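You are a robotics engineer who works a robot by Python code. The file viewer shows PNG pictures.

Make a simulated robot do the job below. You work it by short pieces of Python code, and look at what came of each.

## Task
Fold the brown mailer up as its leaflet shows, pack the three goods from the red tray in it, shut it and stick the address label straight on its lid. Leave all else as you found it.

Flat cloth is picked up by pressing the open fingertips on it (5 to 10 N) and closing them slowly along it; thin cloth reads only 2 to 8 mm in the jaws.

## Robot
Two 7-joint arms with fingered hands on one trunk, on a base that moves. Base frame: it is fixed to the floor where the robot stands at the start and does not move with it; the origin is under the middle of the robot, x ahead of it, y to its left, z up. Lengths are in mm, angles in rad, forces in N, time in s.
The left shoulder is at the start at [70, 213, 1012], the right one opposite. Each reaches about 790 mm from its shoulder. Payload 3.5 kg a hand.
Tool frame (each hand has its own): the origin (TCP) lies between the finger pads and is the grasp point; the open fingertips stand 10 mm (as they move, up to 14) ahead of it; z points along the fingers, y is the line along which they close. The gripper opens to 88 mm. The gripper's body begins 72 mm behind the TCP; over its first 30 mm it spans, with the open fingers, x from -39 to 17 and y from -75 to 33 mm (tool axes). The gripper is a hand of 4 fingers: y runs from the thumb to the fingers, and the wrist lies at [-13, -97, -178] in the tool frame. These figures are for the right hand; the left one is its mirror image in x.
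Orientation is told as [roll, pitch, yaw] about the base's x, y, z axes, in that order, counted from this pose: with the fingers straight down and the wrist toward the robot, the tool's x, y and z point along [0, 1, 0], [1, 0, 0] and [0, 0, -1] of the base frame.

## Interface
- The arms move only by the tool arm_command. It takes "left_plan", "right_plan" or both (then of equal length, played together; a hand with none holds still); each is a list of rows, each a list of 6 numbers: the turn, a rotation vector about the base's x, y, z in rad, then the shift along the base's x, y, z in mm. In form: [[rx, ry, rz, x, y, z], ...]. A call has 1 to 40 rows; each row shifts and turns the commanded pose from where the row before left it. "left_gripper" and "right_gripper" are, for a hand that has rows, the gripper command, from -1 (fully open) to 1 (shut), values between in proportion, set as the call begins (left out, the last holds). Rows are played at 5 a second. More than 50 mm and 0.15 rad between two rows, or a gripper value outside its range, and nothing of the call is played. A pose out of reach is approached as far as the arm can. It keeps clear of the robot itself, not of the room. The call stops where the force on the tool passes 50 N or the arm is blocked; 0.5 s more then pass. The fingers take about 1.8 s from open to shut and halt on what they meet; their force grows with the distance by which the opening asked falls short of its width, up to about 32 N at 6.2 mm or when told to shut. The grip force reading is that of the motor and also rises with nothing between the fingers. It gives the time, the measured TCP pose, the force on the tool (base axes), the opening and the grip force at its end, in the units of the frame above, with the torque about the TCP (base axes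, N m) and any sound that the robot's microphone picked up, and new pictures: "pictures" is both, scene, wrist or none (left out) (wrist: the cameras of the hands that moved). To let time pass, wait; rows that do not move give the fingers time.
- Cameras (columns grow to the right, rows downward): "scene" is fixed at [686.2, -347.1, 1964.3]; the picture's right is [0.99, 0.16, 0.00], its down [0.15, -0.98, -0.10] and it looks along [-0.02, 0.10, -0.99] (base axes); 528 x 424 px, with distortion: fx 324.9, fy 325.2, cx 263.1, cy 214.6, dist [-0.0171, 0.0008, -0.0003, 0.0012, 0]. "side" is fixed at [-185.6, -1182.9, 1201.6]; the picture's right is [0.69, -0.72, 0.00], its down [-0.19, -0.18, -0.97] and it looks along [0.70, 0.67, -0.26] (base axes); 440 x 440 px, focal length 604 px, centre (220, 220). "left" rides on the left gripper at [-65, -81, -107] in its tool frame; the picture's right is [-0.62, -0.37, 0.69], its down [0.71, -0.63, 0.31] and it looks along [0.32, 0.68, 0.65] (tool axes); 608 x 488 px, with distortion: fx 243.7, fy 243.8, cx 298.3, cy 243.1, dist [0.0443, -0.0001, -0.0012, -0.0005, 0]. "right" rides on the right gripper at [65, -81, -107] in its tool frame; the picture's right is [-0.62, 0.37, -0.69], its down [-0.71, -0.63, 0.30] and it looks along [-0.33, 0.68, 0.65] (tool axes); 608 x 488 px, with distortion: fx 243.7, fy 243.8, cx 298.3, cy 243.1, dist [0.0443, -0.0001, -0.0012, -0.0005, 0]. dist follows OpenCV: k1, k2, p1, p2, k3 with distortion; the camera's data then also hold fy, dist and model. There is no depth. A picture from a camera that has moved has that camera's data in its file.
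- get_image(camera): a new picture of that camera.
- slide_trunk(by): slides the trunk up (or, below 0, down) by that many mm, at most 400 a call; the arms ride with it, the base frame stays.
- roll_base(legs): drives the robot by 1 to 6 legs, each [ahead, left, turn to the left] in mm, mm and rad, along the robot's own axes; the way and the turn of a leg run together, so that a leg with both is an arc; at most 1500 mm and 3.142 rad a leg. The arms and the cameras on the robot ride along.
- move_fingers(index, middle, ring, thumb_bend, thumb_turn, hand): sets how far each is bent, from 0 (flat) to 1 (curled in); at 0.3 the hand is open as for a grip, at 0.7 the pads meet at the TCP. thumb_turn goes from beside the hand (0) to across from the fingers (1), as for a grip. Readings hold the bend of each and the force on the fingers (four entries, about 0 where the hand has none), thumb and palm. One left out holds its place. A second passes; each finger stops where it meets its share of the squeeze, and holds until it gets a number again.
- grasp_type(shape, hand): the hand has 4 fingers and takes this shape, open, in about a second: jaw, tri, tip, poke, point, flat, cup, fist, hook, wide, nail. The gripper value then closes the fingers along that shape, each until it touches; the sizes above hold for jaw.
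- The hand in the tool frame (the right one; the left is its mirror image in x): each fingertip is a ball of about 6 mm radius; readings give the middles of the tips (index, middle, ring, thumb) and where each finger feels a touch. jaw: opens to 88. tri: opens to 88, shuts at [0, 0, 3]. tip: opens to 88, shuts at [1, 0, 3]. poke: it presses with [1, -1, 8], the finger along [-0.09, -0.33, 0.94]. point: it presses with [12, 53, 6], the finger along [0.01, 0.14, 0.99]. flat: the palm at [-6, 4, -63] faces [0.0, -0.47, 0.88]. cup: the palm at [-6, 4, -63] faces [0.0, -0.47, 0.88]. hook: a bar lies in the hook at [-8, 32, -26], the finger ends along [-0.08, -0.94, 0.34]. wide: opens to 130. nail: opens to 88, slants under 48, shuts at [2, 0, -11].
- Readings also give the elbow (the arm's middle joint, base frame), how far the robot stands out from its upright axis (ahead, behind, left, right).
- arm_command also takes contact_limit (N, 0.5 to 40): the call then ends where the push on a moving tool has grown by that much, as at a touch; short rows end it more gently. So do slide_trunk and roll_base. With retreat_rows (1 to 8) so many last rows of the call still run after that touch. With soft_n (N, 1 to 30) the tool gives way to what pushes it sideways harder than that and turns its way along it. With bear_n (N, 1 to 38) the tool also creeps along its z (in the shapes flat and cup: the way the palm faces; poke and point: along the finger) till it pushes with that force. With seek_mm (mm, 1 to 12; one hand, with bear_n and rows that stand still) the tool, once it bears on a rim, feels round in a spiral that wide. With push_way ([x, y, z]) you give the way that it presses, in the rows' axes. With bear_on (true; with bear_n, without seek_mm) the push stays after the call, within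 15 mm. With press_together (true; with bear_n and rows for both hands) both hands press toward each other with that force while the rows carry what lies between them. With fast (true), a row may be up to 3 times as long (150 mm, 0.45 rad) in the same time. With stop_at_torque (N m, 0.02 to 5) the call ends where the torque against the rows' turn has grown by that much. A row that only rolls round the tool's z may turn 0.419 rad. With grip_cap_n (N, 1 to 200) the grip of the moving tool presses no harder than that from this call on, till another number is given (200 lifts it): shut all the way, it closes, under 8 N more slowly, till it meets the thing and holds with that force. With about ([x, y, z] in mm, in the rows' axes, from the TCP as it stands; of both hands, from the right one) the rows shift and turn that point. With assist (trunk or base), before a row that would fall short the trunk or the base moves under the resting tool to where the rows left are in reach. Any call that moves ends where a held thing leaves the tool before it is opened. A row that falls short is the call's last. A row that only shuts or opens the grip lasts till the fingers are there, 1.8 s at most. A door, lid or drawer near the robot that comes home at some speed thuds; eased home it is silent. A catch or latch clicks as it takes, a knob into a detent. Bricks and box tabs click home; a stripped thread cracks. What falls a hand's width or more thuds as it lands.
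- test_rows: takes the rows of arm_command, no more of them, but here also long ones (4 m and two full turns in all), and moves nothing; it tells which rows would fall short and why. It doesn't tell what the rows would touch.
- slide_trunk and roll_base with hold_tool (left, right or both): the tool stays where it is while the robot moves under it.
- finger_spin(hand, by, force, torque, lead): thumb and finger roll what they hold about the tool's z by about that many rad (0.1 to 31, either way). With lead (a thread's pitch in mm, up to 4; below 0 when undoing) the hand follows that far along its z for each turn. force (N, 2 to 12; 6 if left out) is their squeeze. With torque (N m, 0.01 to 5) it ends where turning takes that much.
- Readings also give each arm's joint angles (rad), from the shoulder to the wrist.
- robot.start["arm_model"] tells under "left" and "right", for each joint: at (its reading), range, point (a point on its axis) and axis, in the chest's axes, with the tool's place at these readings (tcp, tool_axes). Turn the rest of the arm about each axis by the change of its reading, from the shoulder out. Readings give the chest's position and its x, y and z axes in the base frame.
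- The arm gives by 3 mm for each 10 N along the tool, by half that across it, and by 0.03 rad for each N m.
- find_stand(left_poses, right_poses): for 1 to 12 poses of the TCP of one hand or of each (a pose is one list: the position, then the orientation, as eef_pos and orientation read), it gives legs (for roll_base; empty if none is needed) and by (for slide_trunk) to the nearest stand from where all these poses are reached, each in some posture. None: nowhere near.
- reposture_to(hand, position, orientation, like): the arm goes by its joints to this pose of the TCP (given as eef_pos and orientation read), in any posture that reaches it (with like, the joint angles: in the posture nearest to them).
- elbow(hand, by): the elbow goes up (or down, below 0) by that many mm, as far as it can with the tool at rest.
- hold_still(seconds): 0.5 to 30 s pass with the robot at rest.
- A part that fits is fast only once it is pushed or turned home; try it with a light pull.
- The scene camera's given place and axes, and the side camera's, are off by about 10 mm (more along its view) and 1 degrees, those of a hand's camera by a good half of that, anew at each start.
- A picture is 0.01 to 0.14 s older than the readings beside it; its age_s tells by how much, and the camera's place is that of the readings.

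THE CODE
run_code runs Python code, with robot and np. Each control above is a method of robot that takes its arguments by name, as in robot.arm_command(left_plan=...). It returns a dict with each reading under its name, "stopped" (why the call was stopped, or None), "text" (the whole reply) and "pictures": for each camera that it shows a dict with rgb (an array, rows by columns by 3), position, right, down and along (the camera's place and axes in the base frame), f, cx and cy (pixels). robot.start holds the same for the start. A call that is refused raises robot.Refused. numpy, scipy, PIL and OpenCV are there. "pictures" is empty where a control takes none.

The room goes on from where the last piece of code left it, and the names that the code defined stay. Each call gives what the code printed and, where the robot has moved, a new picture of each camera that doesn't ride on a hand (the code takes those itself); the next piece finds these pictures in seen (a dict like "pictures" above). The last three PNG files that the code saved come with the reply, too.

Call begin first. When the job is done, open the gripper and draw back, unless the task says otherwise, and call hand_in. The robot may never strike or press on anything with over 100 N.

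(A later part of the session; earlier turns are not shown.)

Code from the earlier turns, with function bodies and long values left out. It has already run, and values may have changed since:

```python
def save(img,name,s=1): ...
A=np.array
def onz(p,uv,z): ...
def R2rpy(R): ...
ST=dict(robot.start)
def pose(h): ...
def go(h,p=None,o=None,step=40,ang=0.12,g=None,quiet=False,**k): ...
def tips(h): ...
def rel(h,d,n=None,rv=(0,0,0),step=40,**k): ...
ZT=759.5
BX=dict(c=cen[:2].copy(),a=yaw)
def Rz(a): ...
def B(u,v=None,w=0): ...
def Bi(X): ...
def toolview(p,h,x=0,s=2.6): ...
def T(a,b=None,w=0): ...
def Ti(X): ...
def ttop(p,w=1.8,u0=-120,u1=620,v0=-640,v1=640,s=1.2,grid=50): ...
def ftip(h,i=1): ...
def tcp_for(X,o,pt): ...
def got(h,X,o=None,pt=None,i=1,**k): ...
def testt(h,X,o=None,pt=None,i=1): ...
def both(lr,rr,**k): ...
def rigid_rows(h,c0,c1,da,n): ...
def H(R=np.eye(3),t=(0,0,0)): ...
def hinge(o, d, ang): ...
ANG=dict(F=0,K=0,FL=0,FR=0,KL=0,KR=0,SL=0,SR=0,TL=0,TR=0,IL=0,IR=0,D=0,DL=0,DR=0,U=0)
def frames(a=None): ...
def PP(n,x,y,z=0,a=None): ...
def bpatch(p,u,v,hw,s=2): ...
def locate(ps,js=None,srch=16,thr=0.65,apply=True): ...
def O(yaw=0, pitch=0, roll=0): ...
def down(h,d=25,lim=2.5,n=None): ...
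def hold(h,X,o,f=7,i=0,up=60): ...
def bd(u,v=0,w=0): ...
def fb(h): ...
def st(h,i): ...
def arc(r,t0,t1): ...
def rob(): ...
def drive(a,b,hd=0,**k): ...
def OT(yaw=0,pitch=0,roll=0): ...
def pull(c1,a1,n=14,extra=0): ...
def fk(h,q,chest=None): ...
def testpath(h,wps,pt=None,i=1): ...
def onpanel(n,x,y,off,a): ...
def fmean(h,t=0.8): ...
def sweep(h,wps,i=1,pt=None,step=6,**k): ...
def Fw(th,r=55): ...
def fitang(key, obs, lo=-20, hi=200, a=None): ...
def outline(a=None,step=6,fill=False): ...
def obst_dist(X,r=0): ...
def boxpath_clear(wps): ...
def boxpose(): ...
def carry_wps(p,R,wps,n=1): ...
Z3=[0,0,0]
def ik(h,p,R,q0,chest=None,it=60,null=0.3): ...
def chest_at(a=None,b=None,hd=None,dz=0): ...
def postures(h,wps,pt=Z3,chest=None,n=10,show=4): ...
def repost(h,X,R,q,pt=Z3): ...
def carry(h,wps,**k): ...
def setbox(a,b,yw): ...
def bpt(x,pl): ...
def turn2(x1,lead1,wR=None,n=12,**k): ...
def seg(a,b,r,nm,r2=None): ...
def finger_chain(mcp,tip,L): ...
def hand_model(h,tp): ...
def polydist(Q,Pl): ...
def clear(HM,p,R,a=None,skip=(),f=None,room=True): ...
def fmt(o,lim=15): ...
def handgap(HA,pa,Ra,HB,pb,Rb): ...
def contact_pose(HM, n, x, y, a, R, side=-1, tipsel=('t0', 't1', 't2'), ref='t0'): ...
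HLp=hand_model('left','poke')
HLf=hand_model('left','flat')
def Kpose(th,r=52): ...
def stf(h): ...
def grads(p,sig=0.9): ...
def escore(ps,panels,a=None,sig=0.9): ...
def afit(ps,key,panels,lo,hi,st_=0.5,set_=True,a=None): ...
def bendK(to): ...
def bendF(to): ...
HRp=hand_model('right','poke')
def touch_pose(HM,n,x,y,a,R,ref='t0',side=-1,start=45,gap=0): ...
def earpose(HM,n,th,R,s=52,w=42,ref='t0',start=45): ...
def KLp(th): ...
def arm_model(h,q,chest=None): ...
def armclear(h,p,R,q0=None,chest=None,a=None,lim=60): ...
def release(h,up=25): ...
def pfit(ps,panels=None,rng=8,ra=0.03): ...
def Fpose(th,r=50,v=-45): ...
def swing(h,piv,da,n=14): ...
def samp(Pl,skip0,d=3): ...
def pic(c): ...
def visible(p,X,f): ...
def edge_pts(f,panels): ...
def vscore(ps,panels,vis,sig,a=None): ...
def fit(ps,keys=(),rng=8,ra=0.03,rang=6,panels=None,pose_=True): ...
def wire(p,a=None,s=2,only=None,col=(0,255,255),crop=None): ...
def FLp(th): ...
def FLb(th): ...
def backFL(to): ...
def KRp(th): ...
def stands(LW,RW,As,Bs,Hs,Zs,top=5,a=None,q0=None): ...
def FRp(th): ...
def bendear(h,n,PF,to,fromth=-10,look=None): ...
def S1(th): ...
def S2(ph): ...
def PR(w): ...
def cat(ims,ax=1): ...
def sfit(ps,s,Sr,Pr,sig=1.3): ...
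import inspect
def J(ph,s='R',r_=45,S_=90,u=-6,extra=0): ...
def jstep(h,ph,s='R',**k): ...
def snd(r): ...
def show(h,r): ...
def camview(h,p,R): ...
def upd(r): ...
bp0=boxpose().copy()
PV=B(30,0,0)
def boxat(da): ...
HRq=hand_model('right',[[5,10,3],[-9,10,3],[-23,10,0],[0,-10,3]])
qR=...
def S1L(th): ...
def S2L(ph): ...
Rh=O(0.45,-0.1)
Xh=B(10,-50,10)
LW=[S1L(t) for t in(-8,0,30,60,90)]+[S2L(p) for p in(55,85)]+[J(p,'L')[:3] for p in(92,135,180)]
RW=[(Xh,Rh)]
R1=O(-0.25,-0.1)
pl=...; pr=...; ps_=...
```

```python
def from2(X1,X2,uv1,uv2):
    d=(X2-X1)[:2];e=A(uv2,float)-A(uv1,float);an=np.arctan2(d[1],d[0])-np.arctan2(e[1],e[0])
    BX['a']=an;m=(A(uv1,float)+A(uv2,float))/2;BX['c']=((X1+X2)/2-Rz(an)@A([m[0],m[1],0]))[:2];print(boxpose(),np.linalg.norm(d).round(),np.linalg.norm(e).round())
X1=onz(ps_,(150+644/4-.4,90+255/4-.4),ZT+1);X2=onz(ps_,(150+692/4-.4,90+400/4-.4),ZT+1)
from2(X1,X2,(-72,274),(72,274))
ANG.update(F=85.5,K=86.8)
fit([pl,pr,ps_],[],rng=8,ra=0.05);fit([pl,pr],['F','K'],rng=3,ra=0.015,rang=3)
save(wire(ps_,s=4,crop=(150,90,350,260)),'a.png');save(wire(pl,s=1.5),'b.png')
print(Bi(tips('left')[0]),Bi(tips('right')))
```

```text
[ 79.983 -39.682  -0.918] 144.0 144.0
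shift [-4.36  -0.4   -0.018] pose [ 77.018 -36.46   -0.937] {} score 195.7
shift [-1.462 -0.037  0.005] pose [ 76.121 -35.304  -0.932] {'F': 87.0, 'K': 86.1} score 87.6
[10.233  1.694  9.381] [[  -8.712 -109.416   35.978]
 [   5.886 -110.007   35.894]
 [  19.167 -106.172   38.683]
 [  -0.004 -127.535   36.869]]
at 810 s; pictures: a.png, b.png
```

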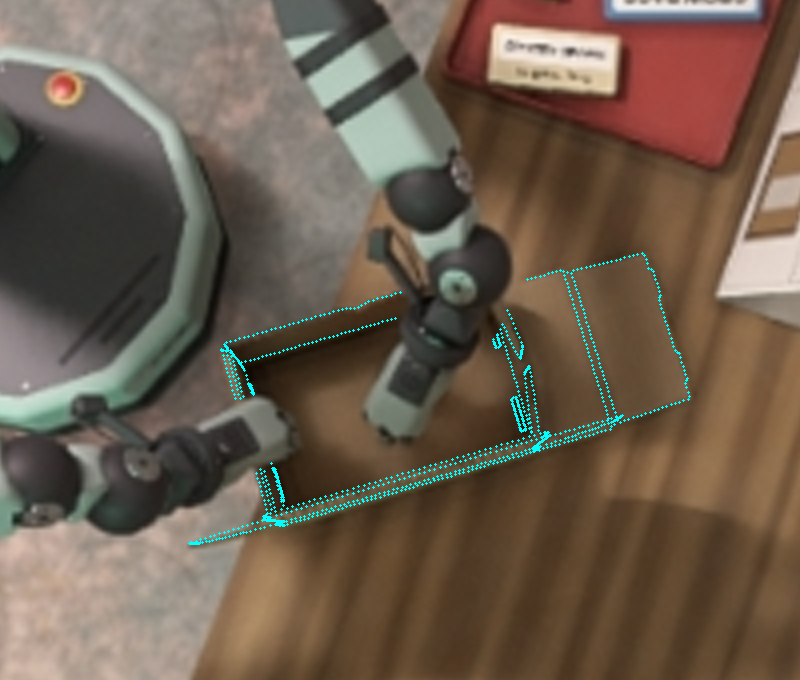

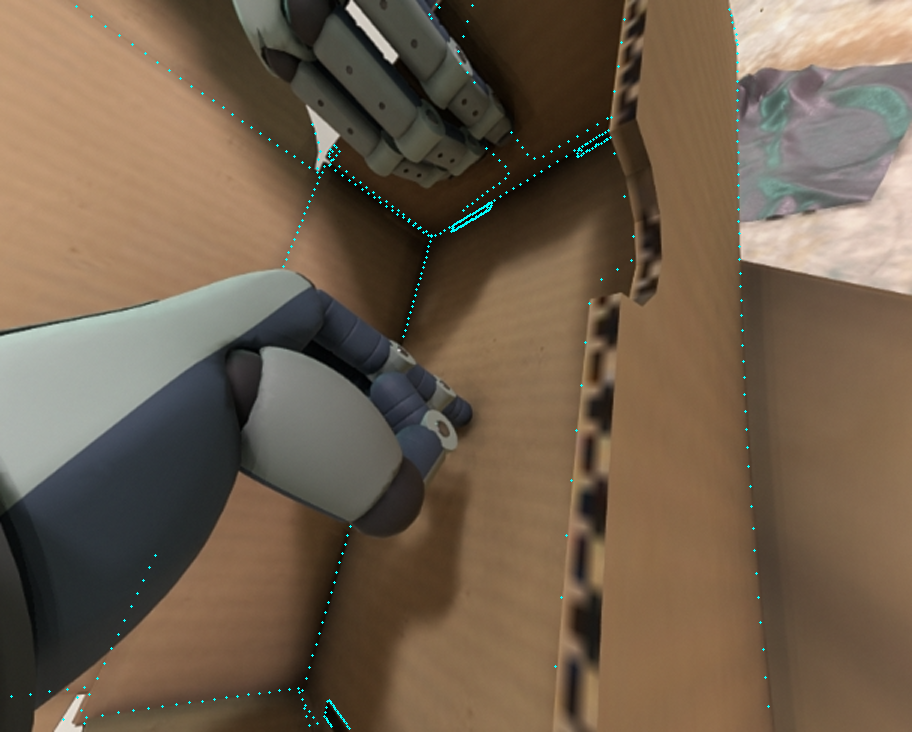

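```python
r=rel('right',[0,0,0],n=5,right_gripper=0.3);show('right',r)
rel('right',[0,0,70],n=4)
release('left');rel('left',[0,0,85],n=4)
go('left',B(-60,60,170),O(-0.1,-0.1),quiet=True);go('right',B(-30,-170,160),O(1.3,0),quiet=True)
pl=pic('left');pr=pic('right');ps_=pic('scene');fit([pl,pr,ps_],[],rng=5,ra=0.03)
bp0=boxpose().copy();PV=B(25,42,0)
RL2=O(0.35,-0.1)
RW=[];
for da in (0,0.35,0.7,1.05,1.4):
    boxat(da);w=(B(-15,-118,40),O(1.571-0.2*da,0));RW.append(w)
    print(da,boxpose().round(2),fmt(clear(HLp,B(25,42,10),RL2,skip=('t0',)),25),handgap(HLp,B(25,42,10),RL2,HRq,*w))
Rh=O(0.35,-0.1);Xh=B(10,-50,10)
LW=[S1L(t) for t in(-8,30,60,90)]+[S2L(85)]+[J(p,'L')[:3] for p in(92,180)]
out=stands([(B(25,42,10),RL2)]+LW,RW+[(Xh,Rh)],[-520,-440],[-60,0,60],[0,0.2,0.4],[0],top=8)
setbox(*bp0)
```

```text
w 30.8 gf 0.0 tips [[1.0, -97.0, 34.0], [5.0, -141.0, 36.0]] F [-0.2 -0.2 -0.1] ff [0.1, 0.0, 0.1, 0.1, 0.0, 0.0] None []
shift [3.212 0.338 0.006] pose [ 78.309 -37.681  -0.925] {} score 285.8
0 [ 78.31 -37.68  -0.93] base:8(f0) table:10(f0) (20, np.str_('cam'), np.str_('f0'))
0.35 [ 83.07 -54.02  -0.58] base:8(f0) table:10(f0) F:21(cam) (61, np.str_('cam'), np.str_('f0'))
0.7 [ 93.14 -67.74  -0.23] base:8(f0) table:10(f0) F:21(cam) K:24(f1) (102, np.str_('cam'), np.str_('f0'))
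1.05 [107.31 -77.17   0.12] base:8(f0) table:10(f0) D:21(f2) K:21(f2) F:22(cam) (104, np.str_('f0'), np.str_('f1'))
1.4 [123.85 -81.17   0.47] base:8(f0) table:10(f0) D:18(palm) K:19(f2) F:20(cam) (102, np.str_('f0'), np.str_('f1'))
0.07 (-440, -60, 0.2, 0, {'left': np.float64(0.13), 'right': np.float64(0.07)}, 52) {'left': array([ 1.9,  0. ,  0.8,  1.4,  0.3,  0.1, -0.8]), 'right': array([ 2.3,  0.5,  0.6,  2.4,  0.5,  0.6, -0.5])}
0.0 (-440, -60, 0, 0, {'left': np.float64(0.0), 'right': np.float64(0.24)}, 52) {'left': array([ 2. ,  0.2,  0.7,  1.7,  0.3,  0.2, -0.7]), 'right': array([ 2.2,  0.3,  0.8,  2.3,  0.5,  0.4, -0.5])}
-0.04 (-520, 0, 0, 0, {'left': np.float64(-0.04)}, 65) {'left': array([ 1.8, -0. ,  0.7,  1.1,  0.3, -0. , -0.8])}
-0.05 (-440, 0, 0.2, 0, {'left': np.float64(-0.05)}, 65) {'left': array([ 1.8, -0.1,  0.9,  1.3,  0.4,  0.1, -0.8])}
-0.17 (-440, 60, 0, 0, {'left': np.float64(-0.17)}, 65) {'left': array([ 1.8, -0. ,  0.9,  1.4,  0.5,  0.2, -0.6])}
-0.22 (-520, -60, 0.2, 0, {'left': np.float64(0.24), 'right': np.float64(-0.22)}, 52) {'left': array([ 1.7, -0.2,  0.8,  0.9,  0.3, -0.2, -0.9]), 'right': array([ 2.3,  0.6,  0.6,  2.1,  0.4,  0.3, -0.7])}
-0.32 (-520, 0, 0.2, 0, {'left': np.float64(0.06), 'right': np.float64(-0.32)}, 52) {'left': array([ 1.7, -0.3,  0.8,  0.7,  0.3, -0.3, -0.8]), 'right': array([ 2.3,  0.7,  0.4,  2.2,  0.3,  0.3, -0.9])}
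-0.38 (-440, 0, 0, 0, {'left': np.float64(-0.38)}, 65) {'left': array([ 1.9,  0.1,  0.8,  1.6,  0.4,  0.3, -0.7])}
at 822 s; pictures: scene, side
```

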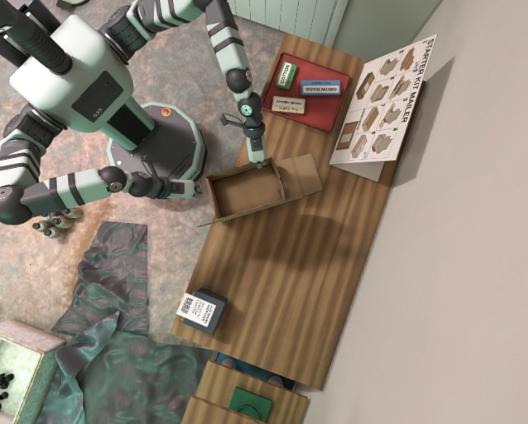

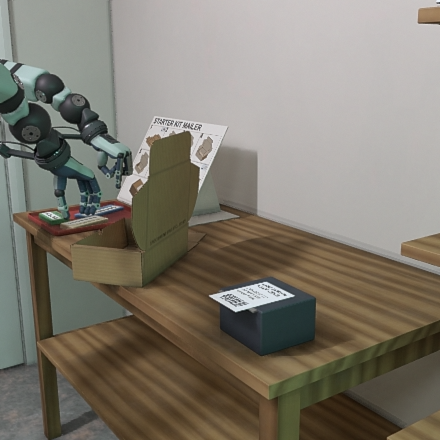

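```python
PV=B(25,28,0);RL2=O(0.2,-0.1)
RW=[]
for da in (0,0.35,0.7,1.05,1.35):
    boxat(da);w=(B(-15,-118,40),O(1.571-0.2*da,0));RW.append(w)
    print(da,boxpose().round(2),fmt(clear(HLp,B(25,28,10),RL2,skip=('t0',)),25),handgap(HLp,B(25,28,10),RL2,HRq,*w))
boxat(0.7)
out=stands([(B(25,28,10),RL2)],RW,[-560,-500,-440],[-60,0,60],[-0.3,-0.15,0,0.15],[0,60],top=8)
setbox(*bp0)
```

```text
0 [ 78.31 -37.68  -0.93] base:8(f0) table:10(f0) (26, np.str_('cam'), np.str_('f0'))
0.35 [ 79.5  -50.7   -0.58] base:8(f0) table:10(f0) F:20(cam) K:25(f1) (68, np.str_('cam'), np.str_('f0'))
0.7 [ 85.09 -62.51  -0.23] base:8(f0) table:10(f0) F:22(cam) D:24(f2) K:24(f2) (93, np.str_('palm'), np.str_('f1'))
1.05 [ 94.39 -71.7    0.12] base:8(f0) table:10(f0) D:19(f2) K:20(f2) F:21(cam) (89, np.str_('f0'), np.str_('f1'))
1.35 [104.47 -76.62   0.42] base:8(f0) table:10(f0) D:18(palm) K:19(palm) F:21(cam) (87, np.str_('f0'), np.str_('f1'))
0.09 (-440, 60, 0.15, 60, {'left': np.float64(0.18), 'right': np.float64(0.14)}, 5) {'left': array([ 1.6, -0.2,  0.9,  1.1,  0.4,  0.1, -1. ]), 'right': array([ 2.3,  1. ,  0.2,  2.4,  0.1,  0.5, -1.2])}
0.09 (-440, 60, 0, 0, {'left': np.float64(0.38), 'right': np.float64(0.16)}, 5) {'left': array([ 1.8, -0. ,  0.9,  1.4,  0.4,  0.2, -0.8]), 'right': array([ 2.4,  0.8,  0.4,  2.3,  0.3,  0.3, -1. ])}
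0.09 (-440, 0, 0.15, 60, {'left': np.float64(0.33), 'right': np.float64(0.15)}, 5) {'left': array([ 1.7, -0.1,  0.9,  1.3,  0.3,  0.1, -1. ]), 'right': array([ 2.1,  0.7,  0.4,  2.4,  0.2,  0.6, -1. ])}
0.09 (-440, -60, 0.15, 0, {'left': np.float64(0.49), 'right': np.float64(0.12)}, 5) {'left': array([ 1.9,  0.1,  0.8,  1.5,  0.2,  0.1, -0.9]), 'right': array([ 2.3,  0.5,  0.6,  2.4,  0.5,  0.5, -0.5])}
0.09 (-440, 0, 0, 0, {'left': np.float64(0.52), 'right': np.float64(0.18)}, 5) {'left': array([ 1.9,  0.1,  0.8,  1.6,  0.3,  0.2, -0.8]), 'right': array([ 2.3,  0.5,  0.6,  2.3,  0.4,  0.4, -0.8])}
0.09 (-440, 60, 0, 60, {'left': np.float64(0.36), 'right': np.float64(0.24)}, 5) {'left': array([ 1.7, -0. ,  0.9,  1.3,  0.3,  0.2, -0.9]), 'right': array([ 2.1,  0.7,  0.4,  2.3,  0.1,  0.4, -1.1])}
0.09 (-440, 0, 0, 60, {'left': np.float64(0.5), 'right': np.float64(0.26)}, 5) {'left': array([ 1.8,  0.1,  0.7,  1.5,  0.2,  0.2, -0.9]), 'right': array([ 2.1,  0.5,  0.5,  2.3,  0.2,  0.5, -0.9])}
0.09 (-440, -60, 0, 0, {'left': np.float64(0.66), 'right': np.float64(0.24)}, 5) {'left': array([ 2. ,  0.3,  0.7,  1.7,  0.2,  0.2, -0.9]), 'right': array([ 2.2,  0.3,  0.8,  2.3,  0.5,  0.4, -0.5])}
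at 822 s; pictures: none, as the robot has not moved
```

```python
print(Ti(pose('left')[0]),Ti(pose('right')[0]))
Wl=[(T(-20,120,230),OT(-0.8,-0.1))];Wr=[(T(-130,-90,230),OT(0.2,0))]
if testpath('left',Wl,pt=Z3) and testpath('right',Wr,pt=Z3):
    sweep('left',Wl,pt=Z3,step=30);sweep('right',Wr,pt=Z3,step=30)
    upd(robot.slide_trunk(by=40))
    drive(-460,-10,-0.05)
    print(Ti(pose('left')[0]),Ti(pose('right')[0]))
    pl=pic('left');pr=pic('right');ps_=pic('scene');fit([pl,pr,ps_],[],rng=5,ra=0.03)
    save(cat([wire(pl,s=1.2),wire(pr,s=1.2)]),'a.png')
```

```text
[ 85.917  46.073 169.5  ] [ -79.838 -111.861  160.3  ]
left every row is in reach
right every row is in reach
robot (array([-442.6,    3.2]), np.float64(-0.043)) None
[ 39.447 189.331 268.3  ] [  0.281 -43.012 269.1  ]
shift [0.312 1.475 0.002] pose [ 79.675 -37.043  -0.924] {} score 265.8
at 828 s; pictures: scene, side, a.png
```

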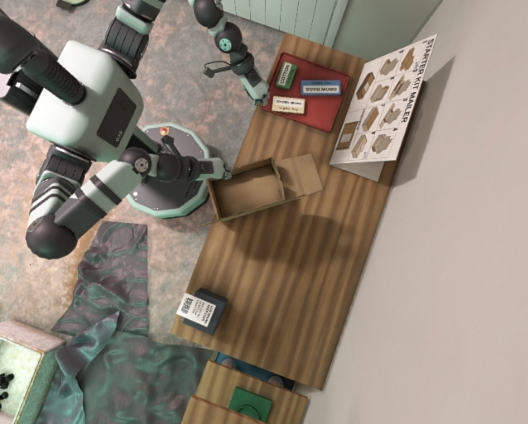

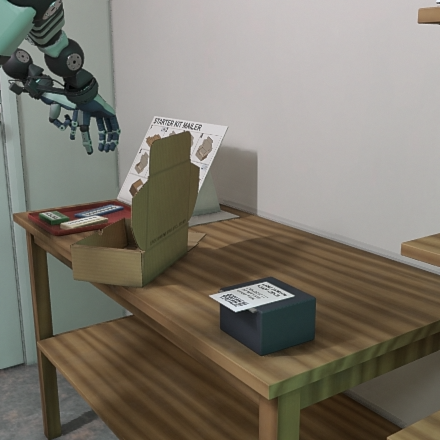

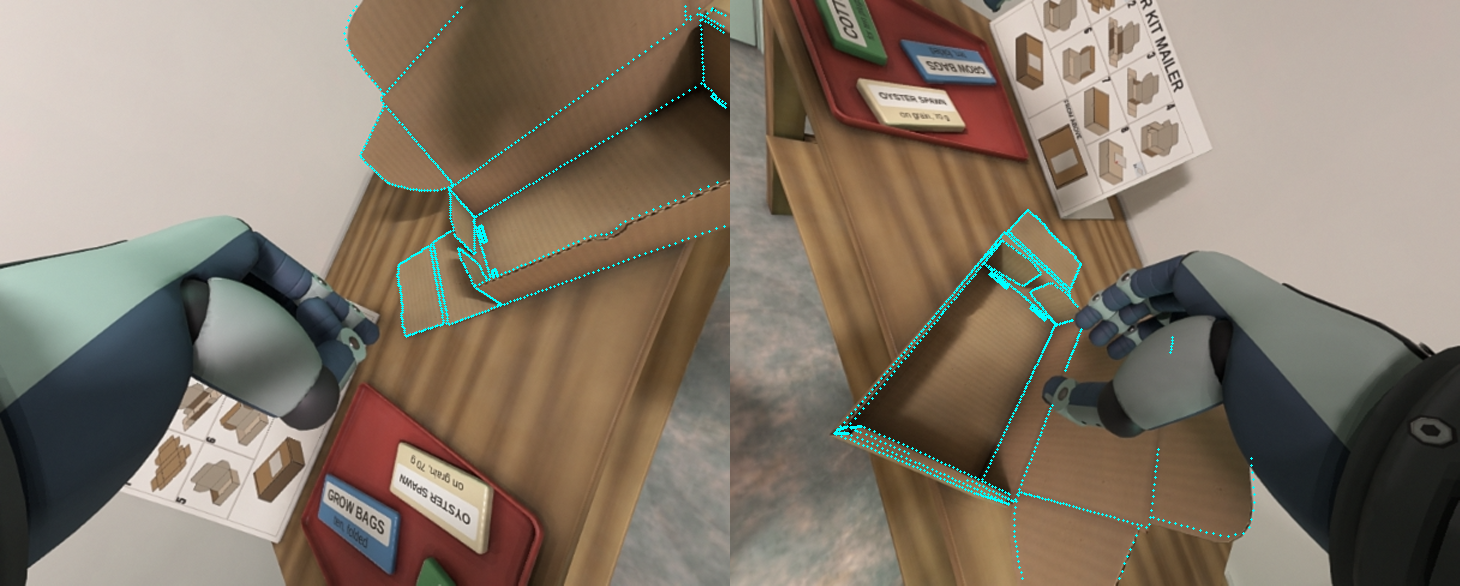

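```python
bp0=boxpose().copy();RL2=O(0.2,-0.1)
Wl=[(B(-20,50,170),RL2),(B(25,28,110),RL2),(B(25,28,60),RL2)]
Wr=[(B(-15,-125,150),O(1.571)),(B(-15,-119,100),O(1.571)),(B(-15,-119,42),O(1.571))]
if testpath('left',Wl,i=0) and testpath('right',Wr,pt=Z3):
    sweep('right',Wr,pt=Z3,step=20);stf('right')
    sweep('left',Wl,i=0,step=25)
    hold('left',B(25,28,0),RL2,f=6,up=40)
    r=rel('right',[0,0,0],n=6,right_gripper=1,grip_cap_n=10);show('right',r)
    pv=tips('left')[0].copy();pv[2]=ZT
    def swing2(h,piv,da,dyaw,n=8):
        rows=rigid_rows(h,piv,piv,da,n)
        for x in rows: x[2]=dyaw/n
        r=upd(robot.arm_command(**{h+'_plan':[list(map(float,x)) for x in rows]}))
        c=piv+Rz(da)@(B(0,0)-piv);BX['c']=c[:2];BX['a']+=da;return r
    for k in range(3):
        r=swing2('right',pv,0.27,0.25);stf('right');stf('left');print(r['stopped'],[k for k in r if 'reach' in k])
    ps_=pic('scene');fit([ps_],[],rng=12,ra=0.12)
    save(wire(ps_,s=4,crop=(150,90,350,260)),'a.png')
```

```text
left every row is in reach
right every row is in reach
r F [-0.7 -0.3 -0.3] ff [0.0, 0.0, 0.0, 0.0, 0.1, 0.1]
left holds [24.64  27.079  9.983] [-0.2, 0.4, 6.0] None
w 7.7 gf 10.3 tips [[-5.0, -111.0, 39.0], [-15.0, -131.0, 40.0]] F [ 1.  -0.2 -0.4] ff [5.1, 1.9, 0.9, 0.0, 8.1, 0.1] None []
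r F [-0.3 -1.4  0.7] ff [5.7, 1.7, 0.3, 0.0, 8.5, 0.0]
l F [ 2.2 -0.2  5.4] ff [4.9, 0.1, 0.0, 0.1, 0.0, 0.0]
None []
r F [-1.1 -0.6 -0.3] ff [5.9, 1.1, 0.1, 0.1, 8.0, 0.1]
l F [ 0.3 -0.1  7.9] ff [7.7, 0.1, 0.0, 0.0, 0.0, 0.0]
None []
r F [-1.2  0.4  1. ] ff [6.9, 1.0, 0.0, 0.0, 8.0, 0.1]
l F [1.8 1.6 7.7] ff [7.2, 0.0, 0.0, 0.0, 0.0, 0.1]
None []
shift [-3.54 16.2   0.03] pose [ 85.932 -48.779  -0.084] {} score 81.3
at 850 s; pictures: scene, side, a.png
```

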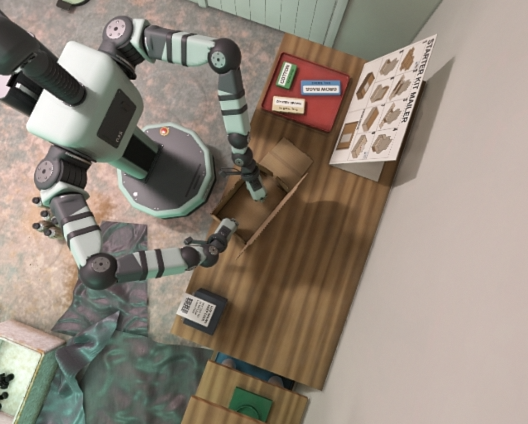

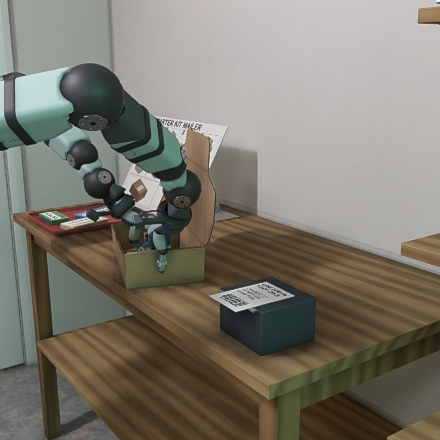

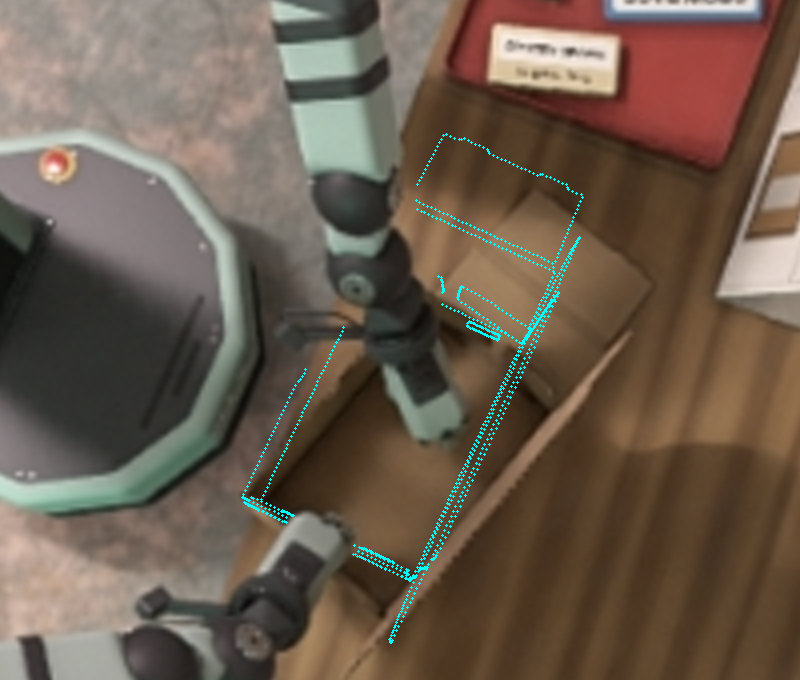

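```python
X1=onz(ps_,(150+543/4-.4,90+187/4-.4),ZT+1);X2=onz(ps_,(150+652/4-.4,90+287/4-.4),ZT+1)
from2(X1,X2,(-72,274),(72,274))
pl=pic('left');pr=pic('right')
fit([pl,pr,ps_],[],rng=8,ra=0.05);fit([pl,pr],['F','K'],rng=3,ra=0.015,rang=3)
save(wire(ps_,s=4,crop=(150,90,350,260)),'a.png');save(cat([wire(pl,s=1.2),wire(pr,s=1.2)]),'b.png')
print(Bi(tips('left')[0]),Bi(tips('right')),R2rpy(Rz(-BX['a'])@pose('right')[1]),R2rpy(Rz(-BX['a'])@pose('left')[1]))
```

```text
[ 98.528 -66.398  -0.406] 140.0 144.0
shift [13.6   -1.6    0.064] pose [110.387 -73.244  -0.343] {} score 219.1
shift [ 0.608 -0.36  -0.003] pose [110.838 -73.788  -0.346] {'F': 86.2, 'K': 86.6} score 79.0
[-6.603 34.166  8.739] [[ -14.083 -112.516   37.932]
 [  -1.845 -109.921   38.834]
 [  11.765 -108.829   43.53 ]
 [  -8.982 -129.911   39.878]] [ 0.    -0.003  1.74 ] [-0.001 -0.11  -0.381]
at 850 s; pictures: a.png, b.png
```

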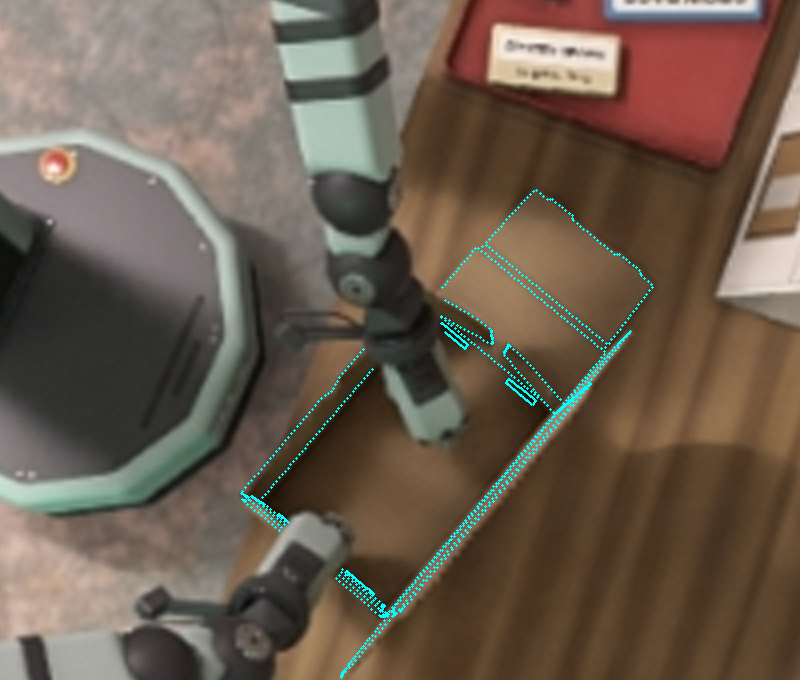

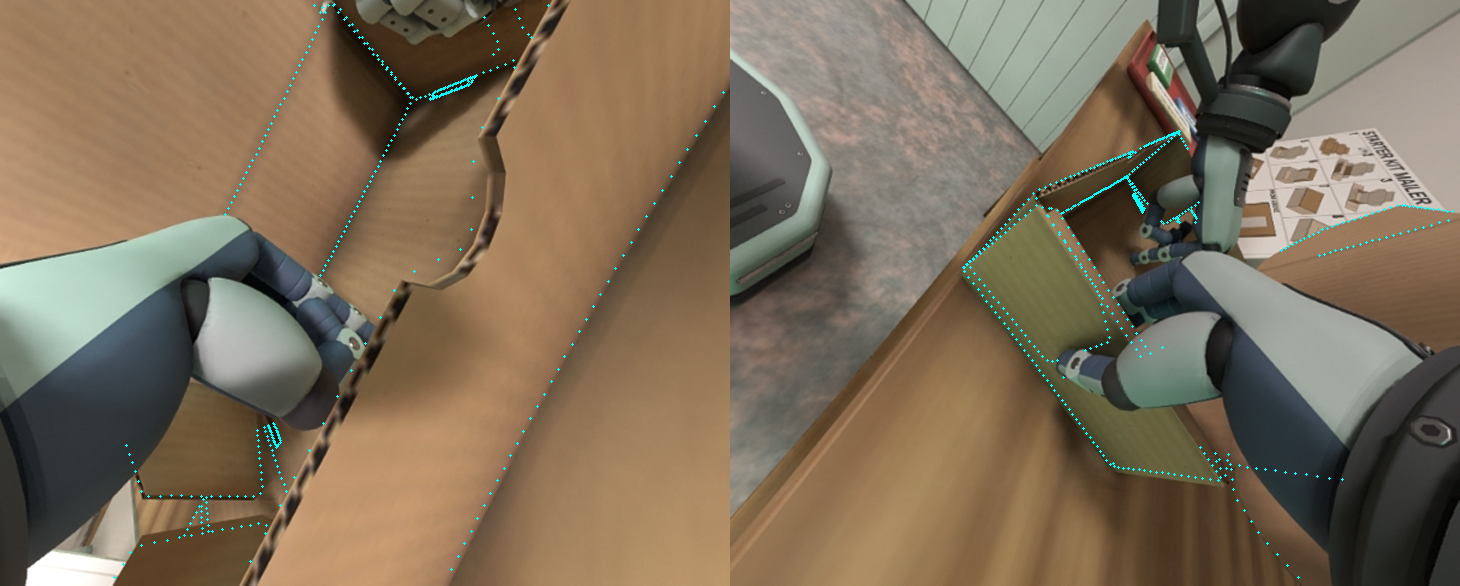

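```python
release('left');rel('left',[0,0,100],n=4)
go('left',B(-60,60,150),O(-0.1,0),quiet=True)
upd(robot.grasp_type(shape='jaw',hand='left'));rel('left',[0,0,0],n=2,left_gripper=0.3)
pl=pic('left');pr=pic('right');fit([pl,pr],['F'],rng=4,ra=0.02,rang=3)
HLq=hand_model('left',ST['left_fingertips'])
Xp=B(-81,62,36);Rp=O(0,0)
print(fmt(clear(HLq,Xp,Rp),15),handgap(HLq,Xp,Rp,HRq,*pose('right')))
def carry_rows(h,P0,P1,dyaw,n):
    # box poses P0->P1 (a,b,yaw); hand point rides with the box
    p=pose(h)[0];c0=T(P0[0],P0[1]);c1=T(P1[0],P1[1]);rows=rigid_rows(h,c0,c1,P1[2]-P0[2],n)
    for x in rows: x[2]=dyaw/n
    return [list(map(float,x)) for x in rows]
if testpath('left',[(B(-81,62,110),Rp),(Xp,Rp)],pt=Z3):
    sweep('left',[(B(-82,62,110),Rp),(Xp,Rp)],pt=Z3,step=15);stf('left')
    r=rel('left',[0,0,0],n=6,left_gripper=1,grip_cap_n=6);show('left',r)
    P0=boxpose().copy();P1=A([80,-60,0.42])
    lr=carry_rows('left',P0,P1,0.6,24);rr=carry_rows('right',P0,P1,0.5,24)
    print(robot.test_rows(left_plan=lr,right_plan=rr)['text'][:400])
```

```text
shift [-0.82   0.     0.024] pose [110.067 -73.51   -0.322] {'F': 85.1} score 130.6
F:13(th) (136, np.str_('f0'), np.str_('f1'))
left every row is in reach
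l F [-0.7 -0.3 -0.5] ff [0.0, 0.0, 0.0, 0.1, 0.1, 0.0]
w 0.0 gf 6.1 tips [[-78.0, 73.0, 33.0], [-90.0, 63.0, 34.0]] F [ 0.5 -0.7  0.8] ff [3.0, 1.9, 0.0, 0.0, 5.2, 0.0] None []
every row is in reach
left fingertips at the last pose, as now bent (base frame): [[514.0, -146.0, 792.0], [513.0, -132.0, 792.0], [515.0, -117.0, 795.0], [502.0, -141.0, 793.0]]
right fingertips at the last pose, as now bent (base frame): [[613.0, -295.0, 798.0], [629.0, -294.0, 798.0], [642.0, -294.0, 802.0], [621.0, -312.0, 799.0]]
at 863 s; pictures: scene, side
```

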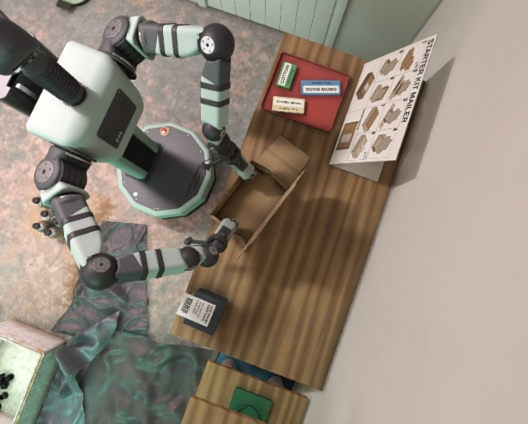

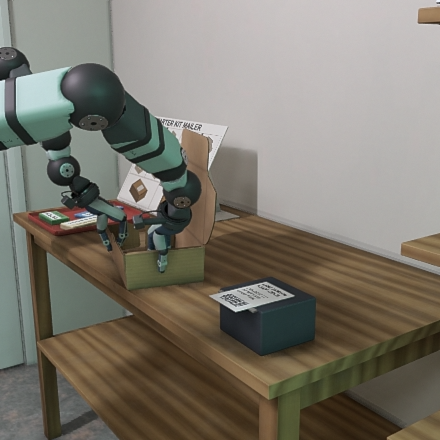

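```python
for j in range(0,24,8):
    r=both(lr[j:j+8],rr[j:j+8]);stf('left');stf('right')
    if r['stopped'] or max(np.abs(fb('left')).max(),np.abs(fb('right')).max())>6: print('halt',j,r['stopped']);break
s_=(j+8)/24;setbox(*(P0+(P1-P0)*s_))
pl=pic('left');pr=pic('right');ps_=pic('scene')
fit([pl,pr,ps_],[],rng=8,ra=0.06);fit([pl,pr],['F','K'],rng=3,ra=0.015,rang=4)
save(wire(ps_,s=4,crop=(150,90,350,280)),'a.png');save(cat([wire(pl,s=1.2),wire(pr,s=1.2)]),'b.png')
```

```text
l F [ 0.6 -0.2  0.8] ff [3.8, 2.0, 0.1, 0.0, 5.2, 0.0]
r F [0.5 0.1 0.5] ff [5.8, 1.4, 0.7, 0.1, 8.2, 0.0]
l F [1.1 0.1 1.4] ff [4.3, 1.7, 0.1, 0.1, 5.7, 0.0]
r F [-0.5 -0.7 -0.5] ff [4.5, 1.5, 2.2, 0.0, 8.2, 0.1]
l F [2.  0.3 0.9] ff [5.8, 2.3, 0.1, 0.0, 5.6, 0.0]
r F [-2.1 -1.2  2.6] ff [3.9, 1.6, 3.9, 0.1, 8.8, 0.1]
shift [-3.16 -2.64  0.01] pose [ 78.191 -63.699   0.43 ] {} score 221.4
shift [-0.555 -0.015  0.003] pose [ 77.693 -63.944   0.433] {'F': 85.8, 'K': 85.6} score 106.1
at 870 s; pictures: scene, side, a.png, b.png
```

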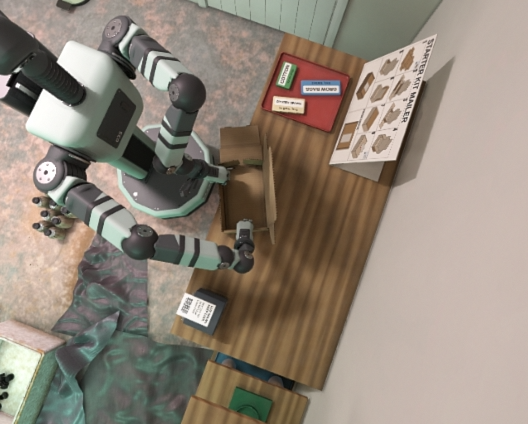

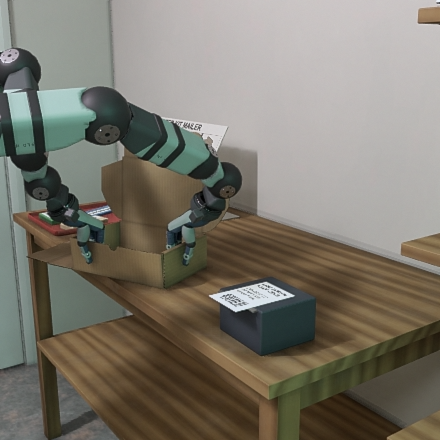

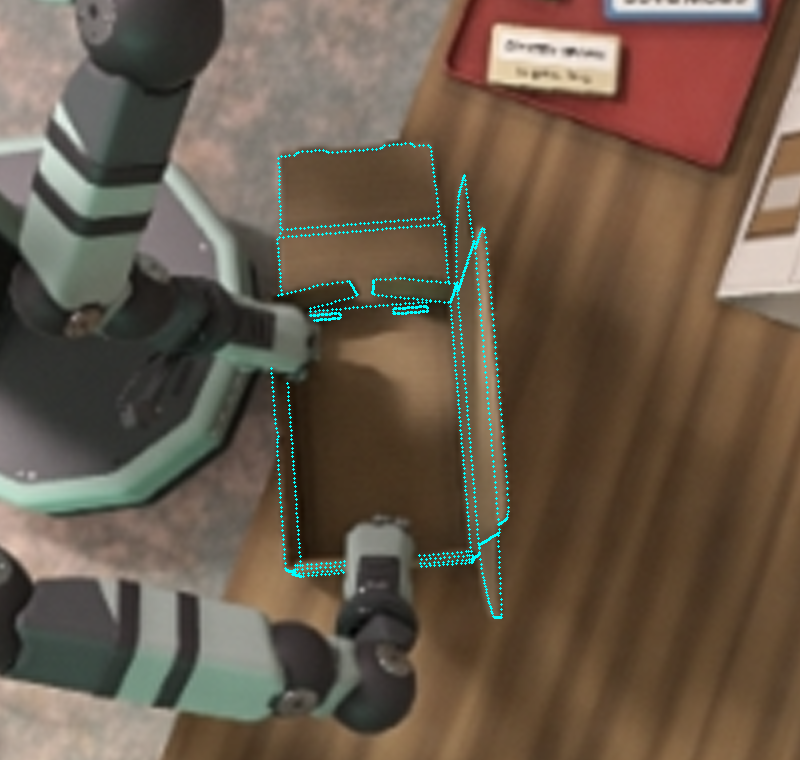

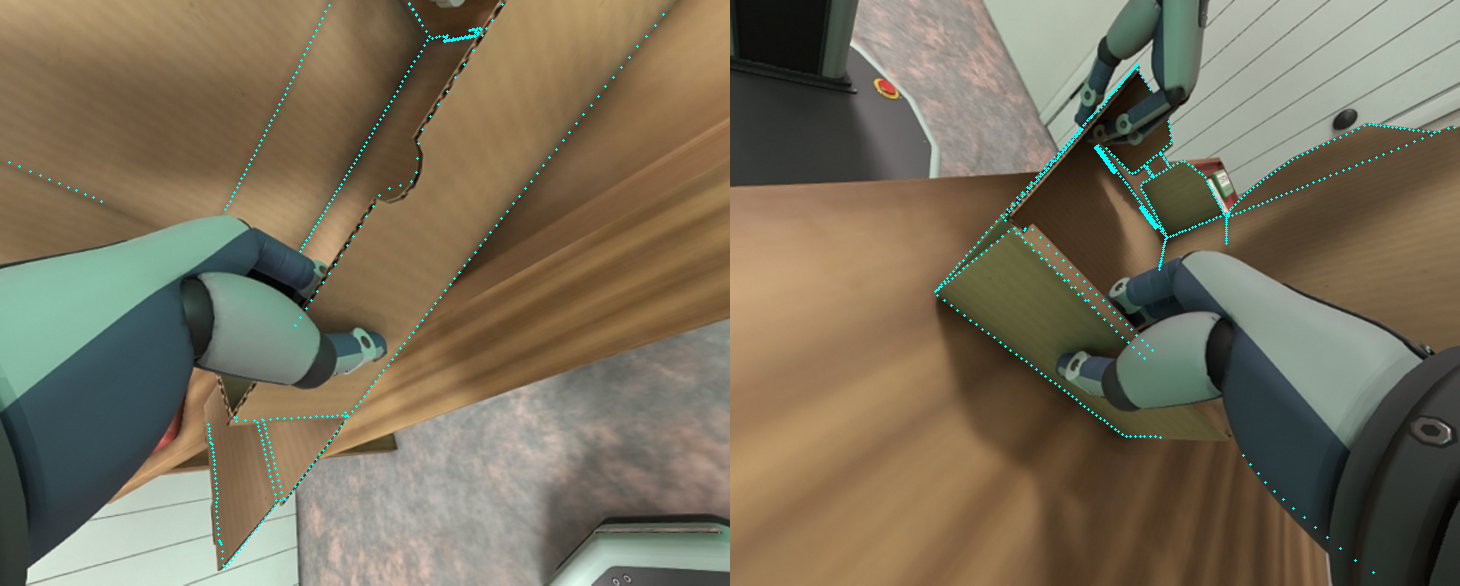

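```python
z=[[0.]*6]*5
r=upd(robot.arm_command(left_plan=z,right_plan=z,left_gripper=0.3,right_gripper=0.3))
both([[0,0,0,0,0,20]]*5,[[0,0,0,0,0,20]]*5)
pl=pic('left');pr=pic('right');ps_=pic('scene')
fit([pl,pr,ps_],[],rng=4,ra=0.03);fit([pl,pr],['F','K','FL','KL'],rng=2,ra=0.01,rang=4)
Rh=O(0.35,-0.1);Xh=B(10,-40,10)
LW=[S1L(t) for t in(-8,30,60,90)]+[S2L(85)]+[J(p,'L')[:3] for p in(92,180)]
for w in LW[:5]: print(Ti(w[0]).round(),fmt(clear(HLf,*w),30),handgap(HLf,w[0],w[1],HRp,Xh,Rh))
out=stands(LW,[(Xh,Rh)],[-600,-540,-480],[-60,10,80],[0,0.2,0.4],[-60,0],top=8)
```

```text
shift [ 2.    1.12 -0.  ] pose [ 79.039 -62.089   0.433] {} score 260.5
shift [ 0.125 -0.035  0.   ] pose [ 79.167 -62.068   0.433] {'F': 84.8, 'K': 85.6, 'FL': 83.9, 'KL': 78.5} score 155.2
[-104.  165.  -97.] IL:0(f1) (269, np.str_('t0'), np.str_('cam'))
[-92. 164.   9.] IL:0(t0) (221, np.str_('t0'), np.str_('cam'))
[-66. 138.  65.] IL:-0(t1) (173, np.str_('t0'), np.str_('cam'))
[-23. 102.  91.] IL:0(t1) (125, np.str_('t0'), np.str_('cam'))
[ 2. 82. 72.] IL:-0(t1) TL:25(f0) (90, np.str_('t1'), np.str_('palm'))
0.43 (-540, -60, 0.2, -60, {'left': np.float64(0.43), 'right': np.float64(0.86)}, 53) {'left': array([ 1.3,  0.8,  0.6,  1.9, -1. ,  0.3, -2. ]), 'right': array([ 2. ,  0.5,  0.5,  1.5,  0.1, -0.1, -1. ])}
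0.4 (-600, -60, 0, -60, {'left': np.float64(0.4), 'right': np.float64(0.42)}, 53) {'left': array([ 1.3,  1. ,  0.6,  1.8, -1.1,  0.3, -1.9]), 'right': array([ 1.7,  0. ,  0.6,  0.7,  0. , -0.5, -0.9])}
0.39 (-480, -60, 0.4, 0, {'left': np.float64(0.39), 'right': np.float64(0.65)}, 53) {'left': array([ 1.1,  0.6,  0.6,  1.6, -1. ,  0.2, -2. ]), 'right': array([ 2.1,  0.8,  0.3,  1.9, -0. ,  0.2, -1.1])}
0.38 (-600, -60, 0.2, -60, {'left': np.float64(0.38), 'right': np.float64(0.76)}, 53) {'left': array([ 1.4,  0.7,  0.5,  1.7, -1. ,  0.4, -1.7]), 'right': array([ 1.9,  0.4,  0.5,  1.1,  0. , -0.3, -0.9])}
0.38 (-480, -60, 0.4, -60, {'left': np.float64(0.38), 'right': np.float64(0.57)}, 53) {'left': array([ 1.3,  0.7,  0.6,  1.9, -1. ,  0.3, -2.1]), 'right': array([ 2.3,  0.8,  0.3,  1.9,  0.1,  0.2, -1.1])}
0.37 (-540, -60, 0.2, 0, {'left': np.float64(0.37), 'right': np.float64(0.83)}, 53) {'left': array([ 1.1,  0.7,  0.6,  1.6, -1.1,  0.3, -1.9]), 'right': array([ 1.9,  0.4,  0.5,  1.4, -0. , -0. , -1. ])}
0.37 (-540, 10, 0.2, -60, {'left': np.float64(0.37), 'right': np.float64(0.91)}, 53) {'left': array([ 1.2,  0.7,  0.7,  1.9, -1.1,  0.5, -2.1]), 'right': array([ 2.1,  0.6,  0.4,  1.5,  0. , -0.2, -1.1])}
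0.34 (-600, -60, 0.2, 0, {'left': np.float64(0.34), 'right': np.float64(0.73)}, 53) {'left': array([ 1.2,  0.6,  0.5,  1.4, -1. ,  0.3, -1.6]), 'right': array([ 1.7,  0.3,  0.5,  1. , -0. , -0.3, -1. ])}
at 874 s; pictures: scene, side
```

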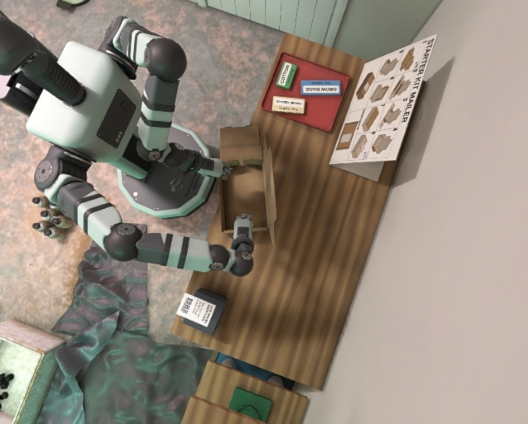

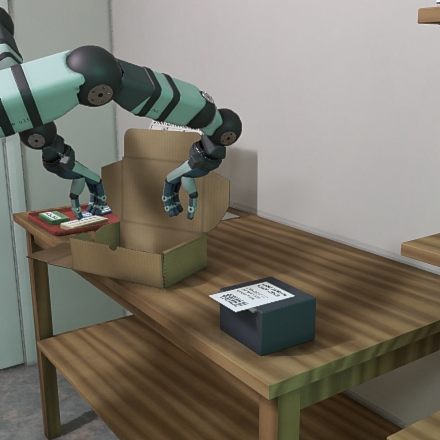

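```python
Wl=[(T(-30,120,210),OT(-0.2,-0.1))];Wr=[(B(-30,-150,190),O(1.0,0)),(B(-50,-130,210),O(0.35,-0.1))]
if testpath('left',Wl,pt=Z3) and testpath('right',Wr,pt=Z3):
    sweep('left',Wl,pt=Z3,step=30);sweep('right',Wr,pt=Z3,step=30)
    drive(-560,-10,0.15)
    upd(robot.slide_trunk(by=-40))
    upd(robot.grasp_type(shape='flat',hand='left'));upd(robot.grasp_type(shape='poke',hand='right'))
    print(Ti(pose('left')[0]),Ti(pose('right')[0]),ST['left_fingertips'],ST['right_fingertips'])
    pl=pic('left');pr=pic('right');ps_=pic('scene');fit([pl,pr,ps_],[],rng=5,ra=0.03)
    save(cat([wire(pl,s=1.2),wire(pr,s=1.2)]),'a.png')
    print(ST['left_joint angles'],ST['right_joint angles'])
```

```text
left ([1], 'left hand would fall short: row 1 (row 1: joint 4 at its end (1 is at the shoulder); short by 10.0 mm and 0.035 rad; the last pose is in reach with the trunk moved by -50.0 mm; with assist the robot looks for a place from which the rows are in reach)')
at 874 s; pictures: scene, side
```

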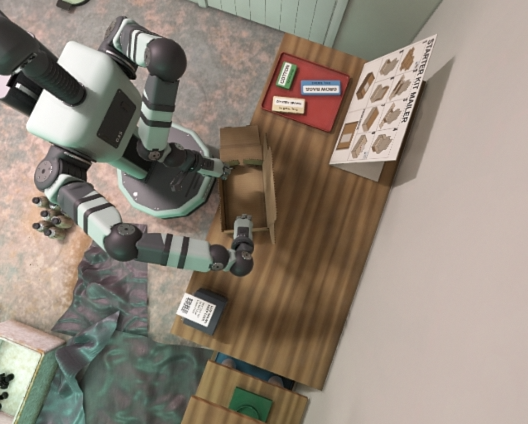

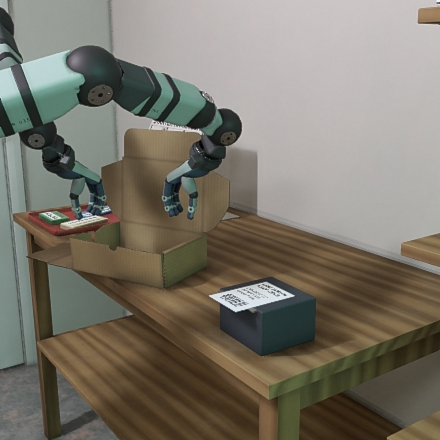

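```python
Wl=[(T(0,70,190),OT(-0.2,0))]
if testpath('left',Wl,pt=Z3) and testpath('right',Wr,pt=Z3):
    sweep('left',Wl,pt=Z3,step=30);sweep('right',Wr,pt=Z3,step=30)
    drive(-560,-10,0.15)
    upd(robot.slide_trunk(by=-40))
    upd(robot.grasp_type(shape='flat',hand='left'));upd(robot.grasp_type(shape='poke',hand='right'))
    print(Ti(pose('left')[0]),Ti(pose('right')[0]),ST['left_fingertips'],ST['right_fingertips'])
    pl=pic('left');pr=pic('right');ps_=pic('scene');fit([pl,pr,ps_],[],rng=5,ra=0.03)
    save(cat([wire(pl,s=1.2),wire(pr,s=1.2)]),'a.png')
    print(ST['left_joint angles'],ST['right_joint angles'])
```

```text
left every row is in reach
right every row is in reach
robot (array([-562.2,  -19.2]), np.float64(0.146)) None
[-140.985  129.049  150.6  ] [   0.177 -120.539  171.6  ] [[-10.6, 79.3, -21.1], [8.3, 88.6, -17.2], [28.1, 81.3, -20.4], [-33.6, 47.3, -39.0]] [[1.4, 6.7, 3.7], [-8.0, -2.4, -36.6], [-21.0, -6.6, -43.8], [10.4, 1.5, -32.4]]
shift [ 0.462  1.525 -0.002] pose [ 78.947 -60.49    0.431] {} score 268.1
[2.45, 0.426, 0.991, 2.295, 0.974, 0.157, 0.065] [2.295, 0.86, 0.876, 1.799, 0.571, -0.302, -1.293]
at 886 s; pictures: scene, side, a.png
```

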